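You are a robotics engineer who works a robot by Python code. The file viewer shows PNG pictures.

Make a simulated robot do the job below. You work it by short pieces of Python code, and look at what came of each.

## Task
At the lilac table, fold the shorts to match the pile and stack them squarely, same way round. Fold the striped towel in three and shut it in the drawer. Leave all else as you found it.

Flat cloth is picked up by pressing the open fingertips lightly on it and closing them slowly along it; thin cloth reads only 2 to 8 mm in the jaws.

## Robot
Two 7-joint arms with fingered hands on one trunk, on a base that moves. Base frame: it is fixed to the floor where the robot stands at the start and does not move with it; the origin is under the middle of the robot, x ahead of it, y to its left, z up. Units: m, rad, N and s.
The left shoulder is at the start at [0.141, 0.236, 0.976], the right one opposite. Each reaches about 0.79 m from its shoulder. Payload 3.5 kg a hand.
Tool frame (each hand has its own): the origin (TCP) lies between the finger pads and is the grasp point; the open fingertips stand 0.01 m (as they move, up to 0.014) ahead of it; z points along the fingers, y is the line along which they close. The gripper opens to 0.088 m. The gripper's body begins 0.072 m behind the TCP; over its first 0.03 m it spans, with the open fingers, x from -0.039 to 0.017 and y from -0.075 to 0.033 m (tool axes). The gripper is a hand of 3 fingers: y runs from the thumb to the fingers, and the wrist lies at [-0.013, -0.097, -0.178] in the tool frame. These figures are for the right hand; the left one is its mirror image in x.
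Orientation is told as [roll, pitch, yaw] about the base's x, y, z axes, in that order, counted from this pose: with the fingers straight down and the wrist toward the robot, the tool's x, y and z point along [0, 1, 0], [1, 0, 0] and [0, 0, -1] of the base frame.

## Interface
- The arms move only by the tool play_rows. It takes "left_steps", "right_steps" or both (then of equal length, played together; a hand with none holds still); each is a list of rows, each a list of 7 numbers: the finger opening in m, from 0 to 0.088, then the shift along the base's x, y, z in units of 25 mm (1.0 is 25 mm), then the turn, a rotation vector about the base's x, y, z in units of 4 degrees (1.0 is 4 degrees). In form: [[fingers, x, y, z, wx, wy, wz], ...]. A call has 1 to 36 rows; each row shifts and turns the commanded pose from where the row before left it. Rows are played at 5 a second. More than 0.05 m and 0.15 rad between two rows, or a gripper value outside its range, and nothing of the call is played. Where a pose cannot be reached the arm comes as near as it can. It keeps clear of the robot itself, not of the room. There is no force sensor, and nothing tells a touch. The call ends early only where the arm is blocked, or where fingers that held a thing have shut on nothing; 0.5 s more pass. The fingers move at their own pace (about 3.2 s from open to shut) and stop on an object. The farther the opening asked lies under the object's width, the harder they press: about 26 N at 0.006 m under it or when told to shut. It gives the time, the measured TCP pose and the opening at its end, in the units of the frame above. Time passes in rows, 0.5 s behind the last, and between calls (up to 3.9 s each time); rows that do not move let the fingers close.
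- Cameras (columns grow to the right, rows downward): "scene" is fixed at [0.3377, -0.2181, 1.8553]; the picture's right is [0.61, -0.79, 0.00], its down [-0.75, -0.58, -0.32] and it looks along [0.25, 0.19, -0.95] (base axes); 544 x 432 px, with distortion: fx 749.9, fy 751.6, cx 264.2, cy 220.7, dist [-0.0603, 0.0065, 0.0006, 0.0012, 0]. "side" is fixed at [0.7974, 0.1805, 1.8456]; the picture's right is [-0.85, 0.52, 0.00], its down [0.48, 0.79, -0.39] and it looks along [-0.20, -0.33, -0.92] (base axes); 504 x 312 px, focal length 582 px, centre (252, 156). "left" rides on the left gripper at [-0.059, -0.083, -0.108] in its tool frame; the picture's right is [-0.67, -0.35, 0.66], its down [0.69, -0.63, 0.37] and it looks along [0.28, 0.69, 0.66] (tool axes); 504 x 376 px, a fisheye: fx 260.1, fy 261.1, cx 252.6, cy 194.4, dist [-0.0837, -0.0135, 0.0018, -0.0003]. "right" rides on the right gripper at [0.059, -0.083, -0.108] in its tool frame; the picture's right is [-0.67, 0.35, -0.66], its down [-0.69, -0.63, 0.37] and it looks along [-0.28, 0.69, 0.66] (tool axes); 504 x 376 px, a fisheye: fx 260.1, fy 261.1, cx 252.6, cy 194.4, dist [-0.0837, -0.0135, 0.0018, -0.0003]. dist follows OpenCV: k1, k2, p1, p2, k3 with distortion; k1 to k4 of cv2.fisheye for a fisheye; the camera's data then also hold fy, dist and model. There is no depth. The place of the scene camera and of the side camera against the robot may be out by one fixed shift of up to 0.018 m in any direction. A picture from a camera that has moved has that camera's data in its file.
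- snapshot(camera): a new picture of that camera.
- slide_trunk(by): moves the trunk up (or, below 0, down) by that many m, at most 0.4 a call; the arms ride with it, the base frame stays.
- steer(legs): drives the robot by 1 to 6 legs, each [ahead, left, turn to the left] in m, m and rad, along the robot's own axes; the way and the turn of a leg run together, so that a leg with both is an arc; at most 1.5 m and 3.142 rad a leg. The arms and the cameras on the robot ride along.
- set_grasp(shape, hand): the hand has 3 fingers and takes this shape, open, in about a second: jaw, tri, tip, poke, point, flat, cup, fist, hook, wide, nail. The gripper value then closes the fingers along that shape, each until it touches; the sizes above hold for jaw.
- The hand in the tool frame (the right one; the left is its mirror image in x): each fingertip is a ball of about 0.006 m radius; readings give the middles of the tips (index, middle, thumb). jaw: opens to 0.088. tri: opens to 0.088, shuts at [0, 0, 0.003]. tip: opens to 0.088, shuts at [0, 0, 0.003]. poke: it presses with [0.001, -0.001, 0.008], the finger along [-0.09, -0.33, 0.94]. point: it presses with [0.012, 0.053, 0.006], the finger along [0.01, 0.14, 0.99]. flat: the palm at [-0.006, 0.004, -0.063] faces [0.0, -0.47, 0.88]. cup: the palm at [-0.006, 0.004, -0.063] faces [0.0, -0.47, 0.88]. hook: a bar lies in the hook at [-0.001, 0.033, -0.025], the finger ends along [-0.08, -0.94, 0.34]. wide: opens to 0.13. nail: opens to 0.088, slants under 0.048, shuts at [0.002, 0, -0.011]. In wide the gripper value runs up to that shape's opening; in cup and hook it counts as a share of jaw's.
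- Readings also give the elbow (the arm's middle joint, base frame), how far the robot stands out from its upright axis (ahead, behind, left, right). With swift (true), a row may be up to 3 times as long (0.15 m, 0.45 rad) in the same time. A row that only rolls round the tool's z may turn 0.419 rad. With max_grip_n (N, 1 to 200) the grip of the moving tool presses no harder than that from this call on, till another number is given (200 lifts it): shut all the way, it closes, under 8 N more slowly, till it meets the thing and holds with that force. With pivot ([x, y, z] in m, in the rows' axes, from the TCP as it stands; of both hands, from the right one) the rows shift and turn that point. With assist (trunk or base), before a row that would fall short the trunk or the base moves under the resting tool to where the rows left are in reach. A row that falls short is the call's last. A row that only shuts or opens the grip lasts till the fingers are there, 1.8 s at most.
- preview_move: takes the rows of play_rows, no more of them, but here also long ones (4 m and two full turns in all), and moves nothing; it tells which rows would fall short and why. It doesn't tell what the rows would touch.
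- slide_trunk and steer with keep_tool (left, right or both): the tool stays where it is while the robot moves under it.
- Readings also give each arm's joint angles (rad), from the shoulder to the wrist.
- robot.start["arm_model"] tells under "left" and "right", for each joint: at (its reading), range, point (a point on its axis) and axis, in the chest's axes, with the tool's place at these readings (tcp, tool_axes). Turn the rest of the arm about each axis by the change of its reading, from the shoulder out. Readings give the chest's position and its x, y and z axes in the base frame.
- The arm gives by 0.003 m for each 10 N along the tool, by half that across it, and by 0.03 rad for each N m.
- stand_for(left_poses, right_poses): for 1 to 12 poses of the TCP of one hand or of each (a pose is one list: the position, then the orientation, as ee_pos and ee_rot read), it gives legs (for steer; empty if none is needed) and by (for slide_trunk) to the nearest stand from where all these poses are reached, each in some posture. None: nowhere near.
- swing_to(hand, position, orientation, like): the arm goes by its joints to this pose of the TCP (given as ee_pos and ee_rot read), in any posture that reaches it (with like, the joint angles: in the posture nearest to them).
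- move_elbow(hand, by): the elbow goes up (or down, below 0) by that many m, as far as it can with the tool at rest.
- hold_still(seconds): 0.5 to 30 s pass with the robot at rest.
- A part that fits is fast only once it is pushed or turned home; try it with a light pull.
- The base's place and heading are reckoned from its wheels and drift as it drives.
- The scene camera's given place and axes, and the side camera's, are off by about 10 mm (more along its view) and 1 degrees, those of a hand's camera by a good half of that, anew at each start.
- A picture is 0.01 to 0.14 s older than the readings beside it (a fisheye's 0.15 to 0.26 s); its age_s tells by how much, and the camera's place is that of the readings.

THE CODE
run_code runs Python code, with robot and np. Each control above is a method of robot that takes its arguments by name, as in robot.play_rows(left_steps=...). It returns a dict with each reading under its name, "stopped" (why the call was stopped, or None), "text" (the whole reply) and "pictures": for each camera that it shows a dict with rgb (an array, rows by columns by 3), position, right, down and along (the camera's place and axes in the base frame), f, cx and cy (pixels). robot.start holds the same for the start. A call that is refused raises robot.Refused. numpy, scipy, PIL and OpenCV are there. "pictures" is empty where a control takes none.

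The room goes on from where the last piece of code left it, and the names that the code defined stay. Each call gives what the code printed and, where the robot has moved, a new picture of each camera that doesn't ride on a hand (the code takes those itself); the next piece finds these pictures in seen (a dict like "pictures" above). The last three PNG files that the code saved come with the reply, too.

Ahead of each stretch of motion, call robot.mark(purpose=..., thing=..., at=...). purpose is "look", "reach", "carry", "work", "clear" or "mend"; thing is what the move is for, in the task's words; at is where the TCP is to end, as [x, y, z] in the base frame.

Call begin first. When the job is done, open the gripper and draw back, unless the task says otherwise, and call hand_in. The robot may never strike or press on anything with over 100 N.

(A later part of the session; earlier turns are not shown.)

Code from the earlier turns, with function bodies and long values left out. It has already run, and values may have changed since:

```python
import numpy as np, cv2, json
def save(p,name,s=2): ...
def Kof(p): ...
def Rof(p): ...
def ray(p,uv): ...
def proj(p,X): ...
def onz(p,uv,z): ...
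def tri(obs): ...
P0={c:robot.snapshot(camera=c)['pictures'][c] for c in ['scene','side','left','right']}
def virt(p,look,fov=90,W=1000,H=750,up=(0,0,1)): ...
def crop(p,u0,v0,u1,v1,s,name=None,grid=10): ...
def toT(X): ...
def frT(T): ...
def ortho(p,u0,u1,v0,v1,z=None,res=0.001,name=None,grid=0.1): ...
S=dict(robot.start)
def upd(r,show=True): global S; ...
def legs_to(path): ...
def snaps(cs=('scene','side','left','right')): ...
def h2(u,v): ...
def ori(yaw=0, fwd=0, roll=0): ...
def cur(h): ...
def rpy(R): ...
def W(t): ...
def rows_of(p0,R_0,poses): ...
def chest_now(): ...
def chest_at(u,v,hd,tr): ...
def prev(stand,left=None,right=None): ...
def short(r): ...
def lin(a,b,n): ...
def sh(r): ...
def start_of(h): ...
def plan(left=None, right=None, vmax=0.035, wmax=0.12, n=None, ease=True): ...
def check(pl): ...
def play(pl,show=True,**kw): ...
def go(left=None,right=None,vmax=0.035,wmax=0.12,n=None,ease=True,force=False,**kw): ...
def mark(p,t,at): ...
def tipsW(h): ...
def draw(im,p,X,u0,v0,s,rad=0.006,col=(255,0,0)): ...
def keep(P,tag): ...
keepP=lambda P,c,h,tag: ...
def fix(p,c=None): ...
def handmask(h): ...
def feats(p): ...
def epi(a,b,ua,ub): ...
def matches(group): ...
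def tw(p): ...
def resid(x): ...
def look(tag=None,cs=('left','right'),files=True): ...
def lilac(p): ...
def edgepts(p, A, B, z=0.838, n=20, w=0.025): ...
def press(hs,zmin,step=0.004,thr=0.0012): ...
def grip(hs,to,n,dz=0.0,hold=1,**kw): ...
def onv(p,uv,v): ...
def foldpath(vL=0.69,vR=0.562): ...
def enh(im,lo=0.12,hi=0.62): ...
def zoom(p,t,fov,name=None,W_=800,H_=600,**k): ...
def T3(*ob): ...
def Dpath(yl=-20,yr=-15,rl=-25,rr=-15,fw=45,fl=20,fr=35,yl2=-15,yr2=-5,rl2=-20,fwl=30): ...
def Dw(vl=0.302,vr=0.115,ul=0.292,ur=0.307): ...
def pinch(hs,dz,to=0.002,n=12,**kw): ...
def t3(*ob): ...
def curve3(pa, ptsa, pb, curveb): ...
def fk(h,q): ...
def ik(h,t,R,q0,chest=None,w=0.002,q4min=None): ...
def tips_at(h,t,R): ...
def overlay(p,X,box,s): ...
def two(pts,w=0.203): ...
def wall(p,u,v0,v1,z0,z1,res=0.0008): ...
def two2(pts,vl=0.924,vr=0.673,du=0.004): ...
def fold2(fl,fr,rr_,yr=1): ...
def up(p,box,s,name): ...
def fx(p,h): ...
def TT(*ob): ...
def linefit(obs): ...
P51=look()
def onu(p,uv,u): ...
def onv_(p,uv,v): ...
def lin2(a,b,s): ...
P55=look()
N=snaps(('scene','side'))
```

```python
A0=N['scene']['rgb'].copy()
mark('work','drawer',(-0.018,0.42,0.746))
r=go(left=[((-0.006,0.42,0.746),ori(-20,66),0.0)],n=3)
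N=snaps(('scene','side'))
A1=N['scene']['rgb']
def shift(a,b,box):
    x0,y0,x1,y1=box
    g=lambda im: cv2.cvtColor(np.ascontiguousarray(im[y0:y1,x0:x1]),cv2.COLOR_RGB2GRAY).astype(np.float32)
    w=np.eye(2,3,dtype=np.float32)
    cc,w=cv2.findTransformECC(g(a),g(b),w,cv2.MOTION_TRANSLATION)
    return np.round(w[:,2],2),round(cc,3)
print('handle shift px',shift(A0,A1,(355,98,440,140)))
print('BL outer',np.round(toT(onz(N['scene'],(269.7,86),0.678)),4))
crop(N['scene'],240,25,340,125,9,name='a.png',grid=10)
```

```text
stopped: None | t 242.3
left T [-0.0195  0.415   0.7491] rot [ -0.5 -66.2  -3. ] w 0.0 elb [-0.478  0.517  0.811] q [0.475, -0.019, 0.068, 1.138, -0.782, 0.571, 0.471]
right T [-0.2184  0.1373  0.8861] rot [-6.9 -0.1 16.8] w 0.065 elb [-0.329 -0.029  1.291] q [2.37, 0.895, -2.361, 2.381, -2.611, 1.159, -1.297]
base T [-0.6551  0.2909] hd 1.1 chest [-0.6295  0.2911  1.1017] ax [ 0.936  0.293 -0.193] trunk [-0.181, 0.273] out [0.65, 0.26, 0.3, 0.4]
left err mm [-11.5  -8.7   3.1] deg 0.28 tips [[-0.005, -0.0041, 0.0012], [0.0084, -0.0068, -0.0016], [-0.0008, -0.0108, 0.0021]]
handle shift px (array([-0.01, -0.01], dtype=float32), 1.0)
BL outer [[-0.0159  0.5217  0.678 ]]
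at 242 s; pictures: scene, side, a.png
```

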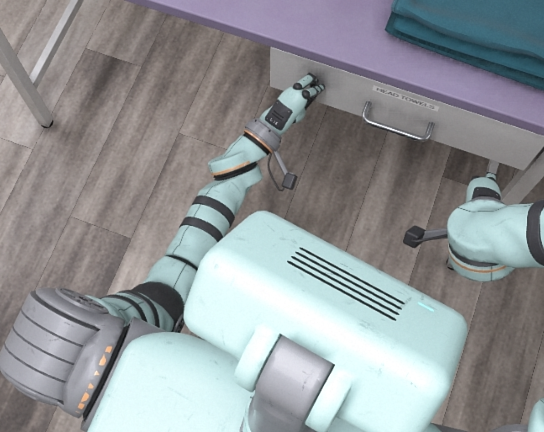

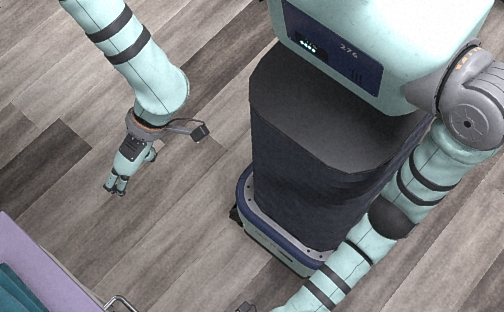

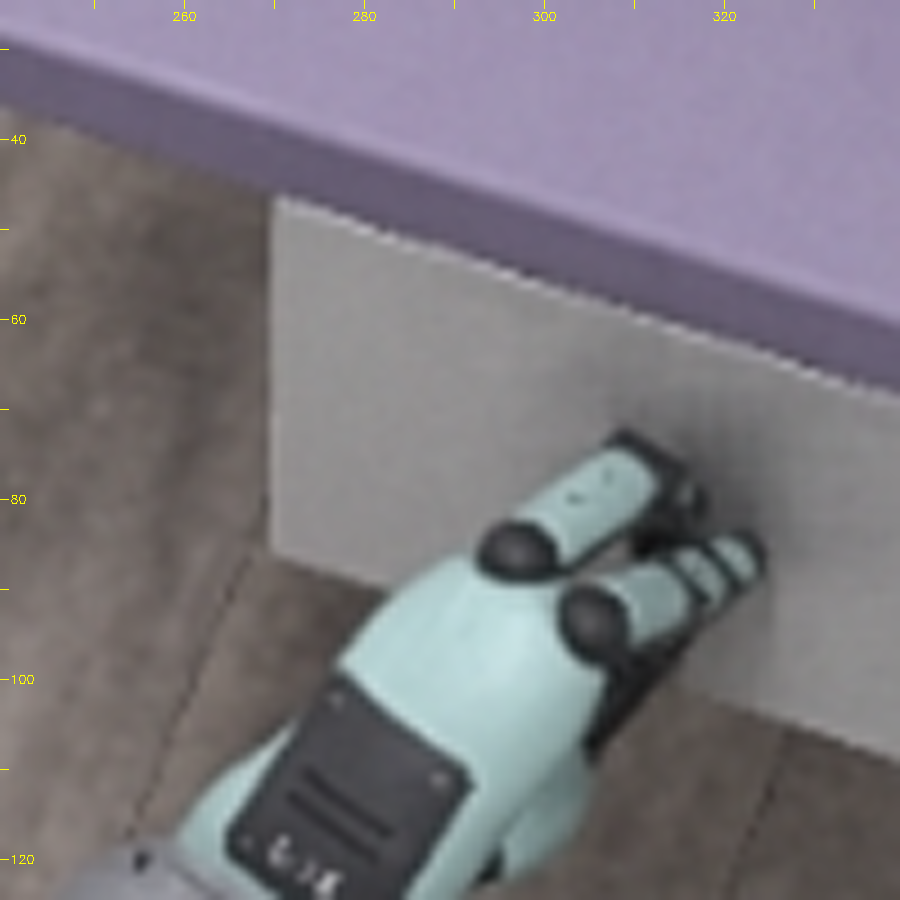

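```python
mark('clear','drawer',(-0.19,0.43,0.775))
r=go(left=[((-0.08,0.42,0.748),ori(-20,66),0.02),((-0.19,0.43,0.775),ori(-20,62),0.066)],n=12)
N=snaps(('scene','side'))
print('handle shift px',shift(A1,N['scene']['rgb'],(355,98,440,140)))
ortho(fix(P51['left']),0.0,0.45,-0.05,0.45,z=0.885,res=0.0006,name='a.png',grid=0.05)
ortho(fix(P51['right']),0.0,0.45,-0.05,0.45,z=0.885,res=0.0006,name='b.png',grid=0.05)
ortho(fix(P0['right1']) if 'hand' in P0['right1'] else P0['right1'],0.0,0.45,-0.05,0.45,z=0.87,res=0.0006,name='c.png',grid=0.05)
```

```text
stopped: None | t 245.2
left T [-0.1911  0.4269  0.7753] rot [  0.2 -61.8  -3.3] w 0.0637 elb [-0.661  0.559  0.802] q [-0.124, 0.11, -0.213, 1.915, -0.833, 0.248, 0.764]
right T [-0.2151  0.138   0.8848] rot [-7.   0.2 16.8] w 0.065 elb [-0.33  -0.029  1.292] q [2.374, 0.897, -2.361, 2.386, -2.613, 1.162, -1.295]
base T [-0.6549  0.2909] hd 1.1 chest [-0.6239  0.292   1.1014] ax [ 0.935  0.292 -0.199] trunk [-0.181, 0.273] out [0.5, 0.25, 0.32, 0.4]
left err mm [-0.2 -3.3  0.3] deg 0.35 tips [[-0.0053, 0.0376, 0.0035], [0.0093, 0.0379, 0.0036], [-0.0002, -0.0392, 0.0014]]
handle shift px (array([0.01, 0.02], dtype=float32), 0.999)
at 245 s; pictures: scene, side, a.png, b.png, c.png
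```

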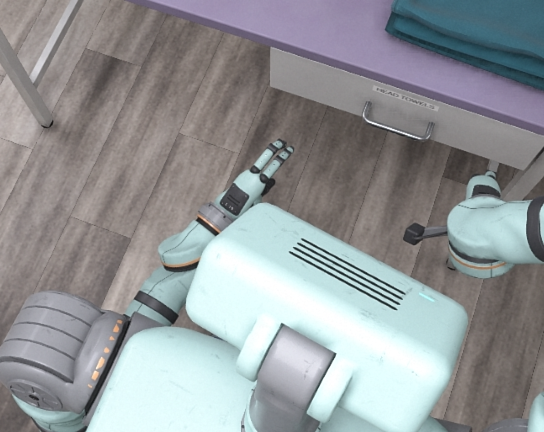

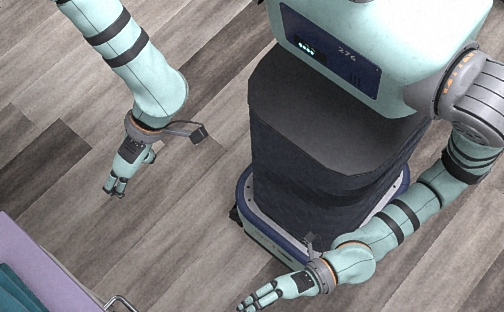

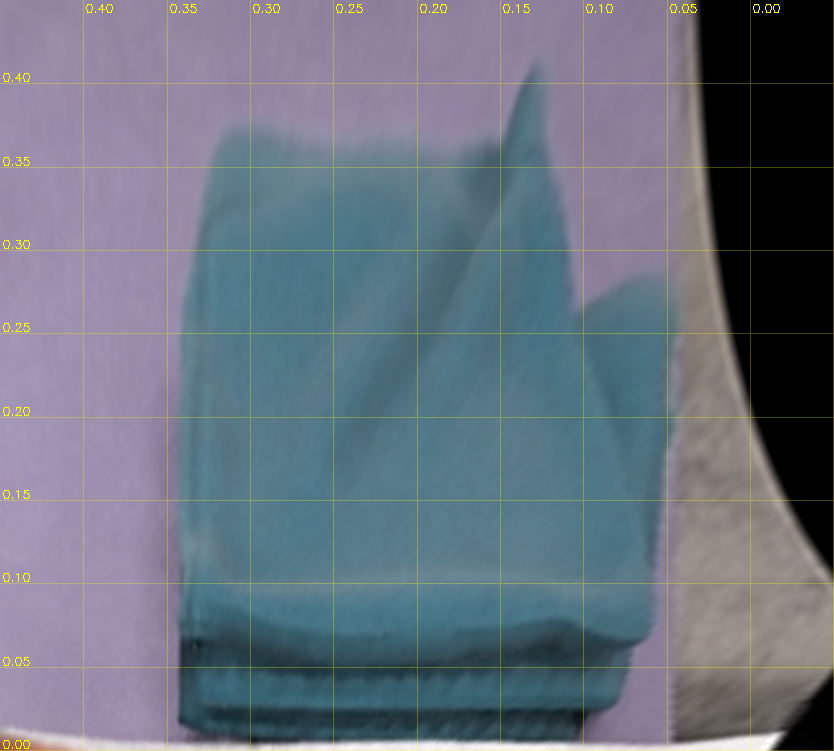

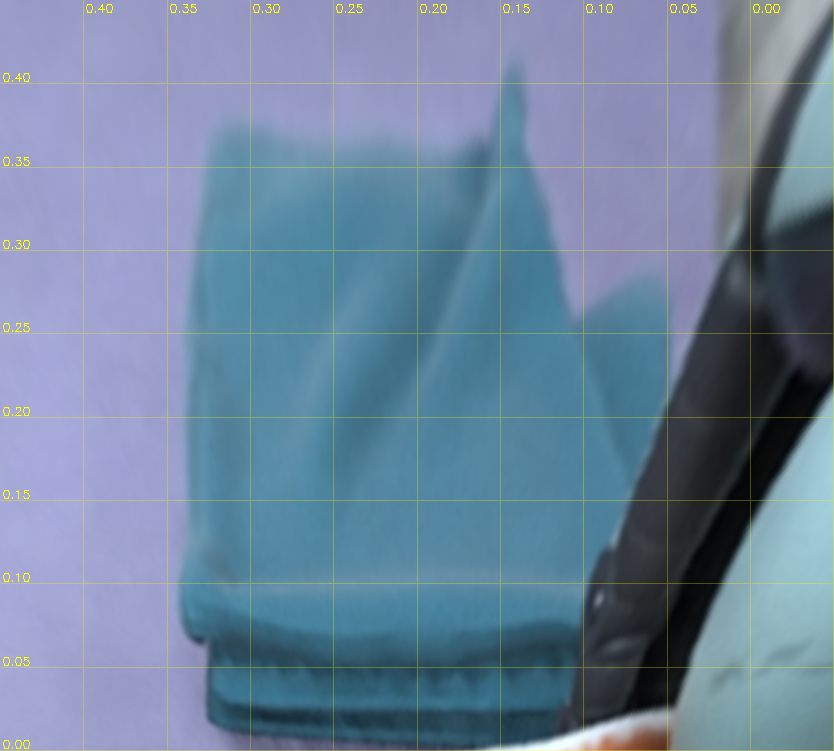

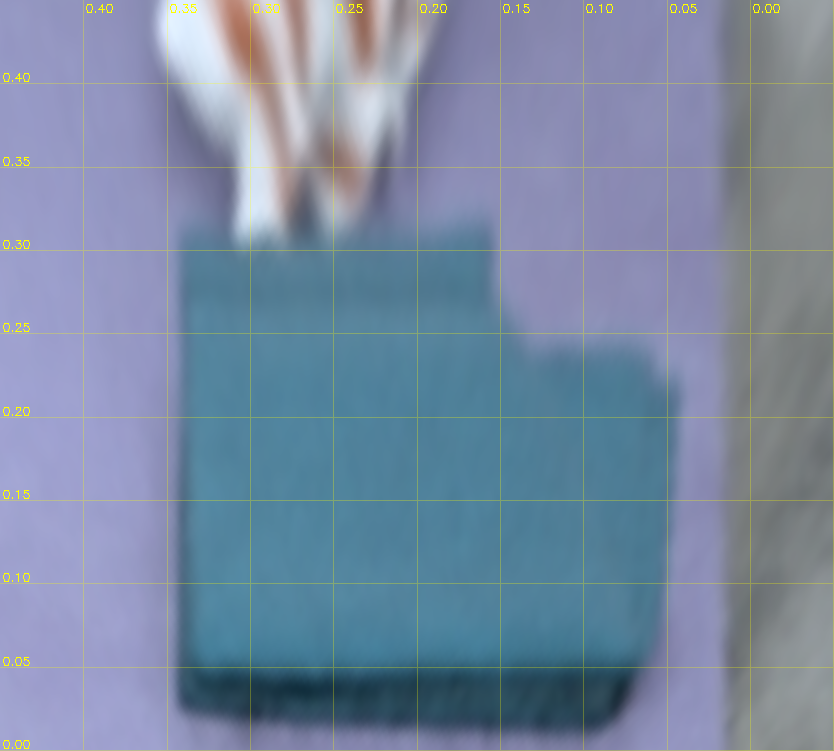

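```python
for k in range(20,32):
    P=globals().get('P%d'%k)
    if isinstance(P,dict):
        print(k,[(c,np.round(toT(P[c]['position']).ravel(),2).tolist()) for c in P if c in('left','right')])
print('peak',TT((fix(P51['left']),h2(573,36)),(fix(P51['right']),h2(594,184))))
crop(P51['left'],230,0,420,140,6,name='a.png',grid=20)
crop(P51['right'],140,30,330,200,6,name='b.png',grid=20)
crop(P55['right'],200,0,370,160,6,name='c.png',grid=20)
```

```text
20 [('left', [0.21, 0.74, 0.96]), ('right', [0.22, 0.67, 0.96])]
21 [('left', [0.2, 0.74, 1.14]), ('right', [0.19, 0.67, 1.12])]
22 [('left', [0.17, 0.32, 1.22]), ('right', [0.2, 0.22, 1.16])]
23 [('left', [-0.04, 0.3, 0.97]), ('right', [-0.03, 0.18, 0.94])]
24 [('left', [-0.04, 0.3, 0.97]), ('right', [-0.04, 0.18, 0.94])]
25 [('left', [0.11, 0.39, 1.22]), ('right', [0.14, 0.23, 1.17])]
26 [('left', [0.31, 0.38, 1.01]), ('right', [0.02, 0.16, 1.17])]
27 [('left', [0.32, 0.38, 0.94])]
28 [('left', [0.2, 0.65, 0.97]), ('right', [0.07, 0.48, 1.18])]
29 [('left', [0.18, 0.82, 1.11]), ('right', [0.07, 0.6, 1.11])]
30 [('left', [0.33, 0.84, 1.02]), ('right', [0.17, 0.79, 1.02])]
31 [('left', [0.33, 0.83, 0.97]), ('right', [0.17, 0.79, 1.02])]
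peak (array([0.3537, 0.1491, 0.9041]), [[-0.4, -0.4], [-0.5, 0.3]])
at 245 s; pictures: a.png, b.png, c.png
```

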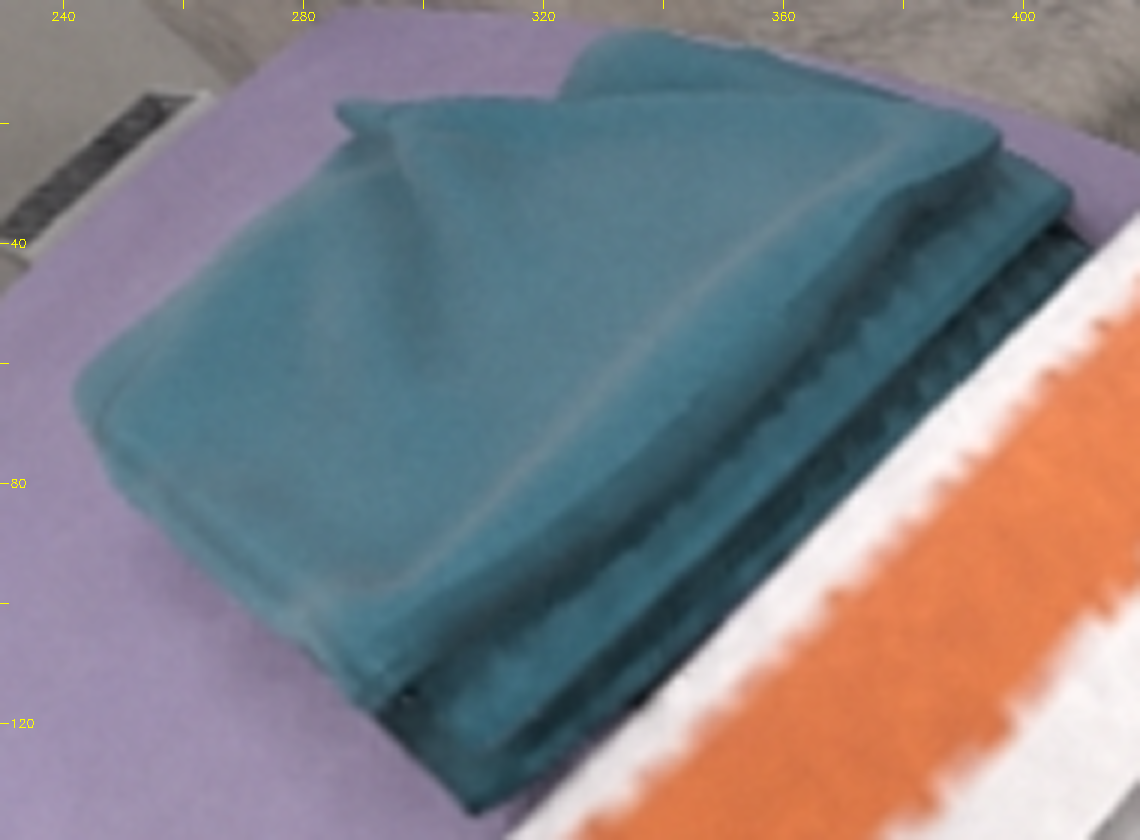

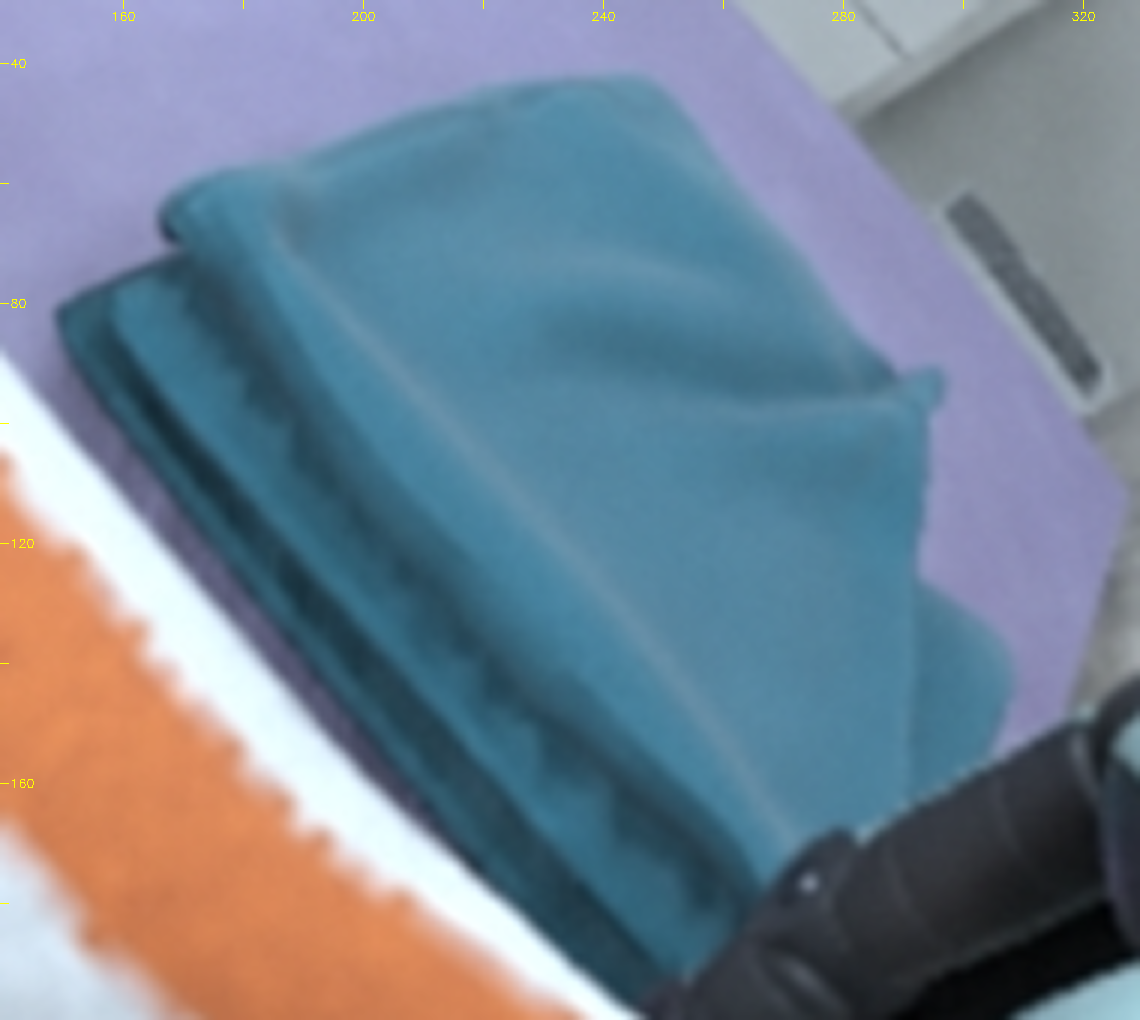

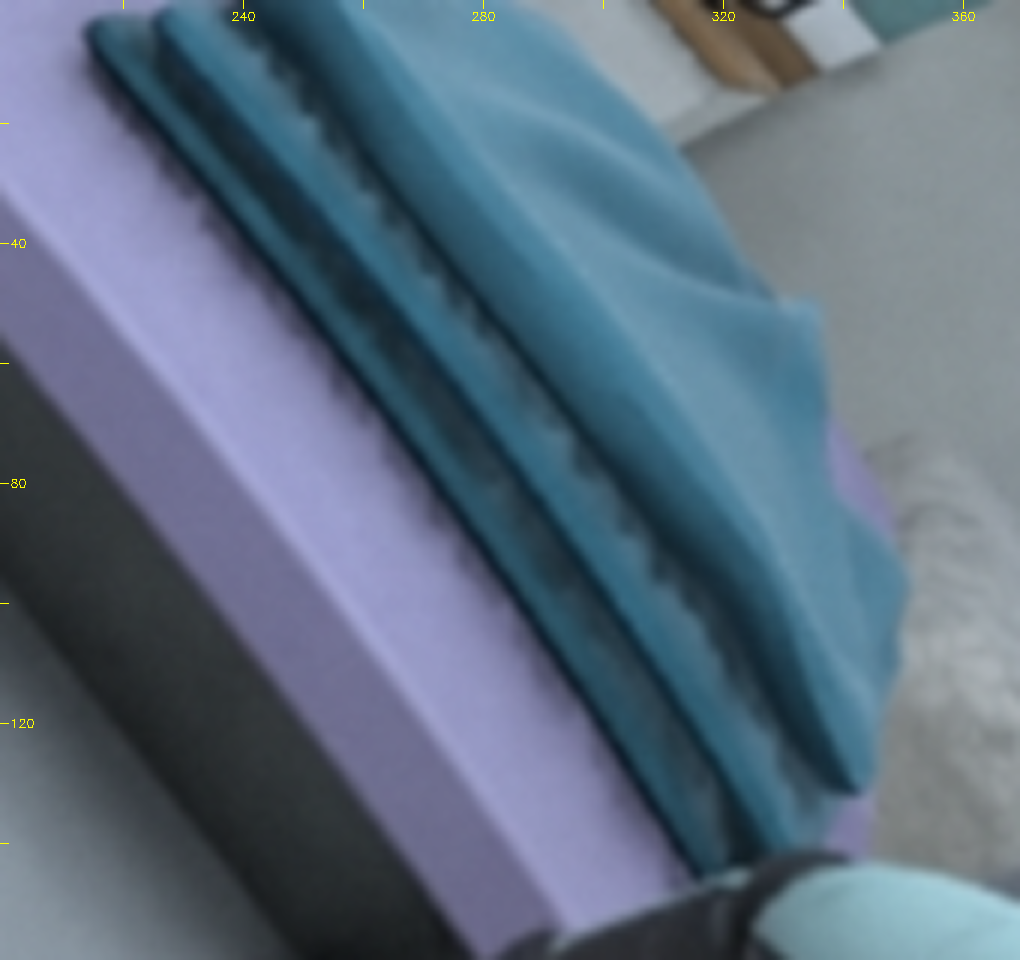

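Request:
hand_in()

```text
Handed in.
```

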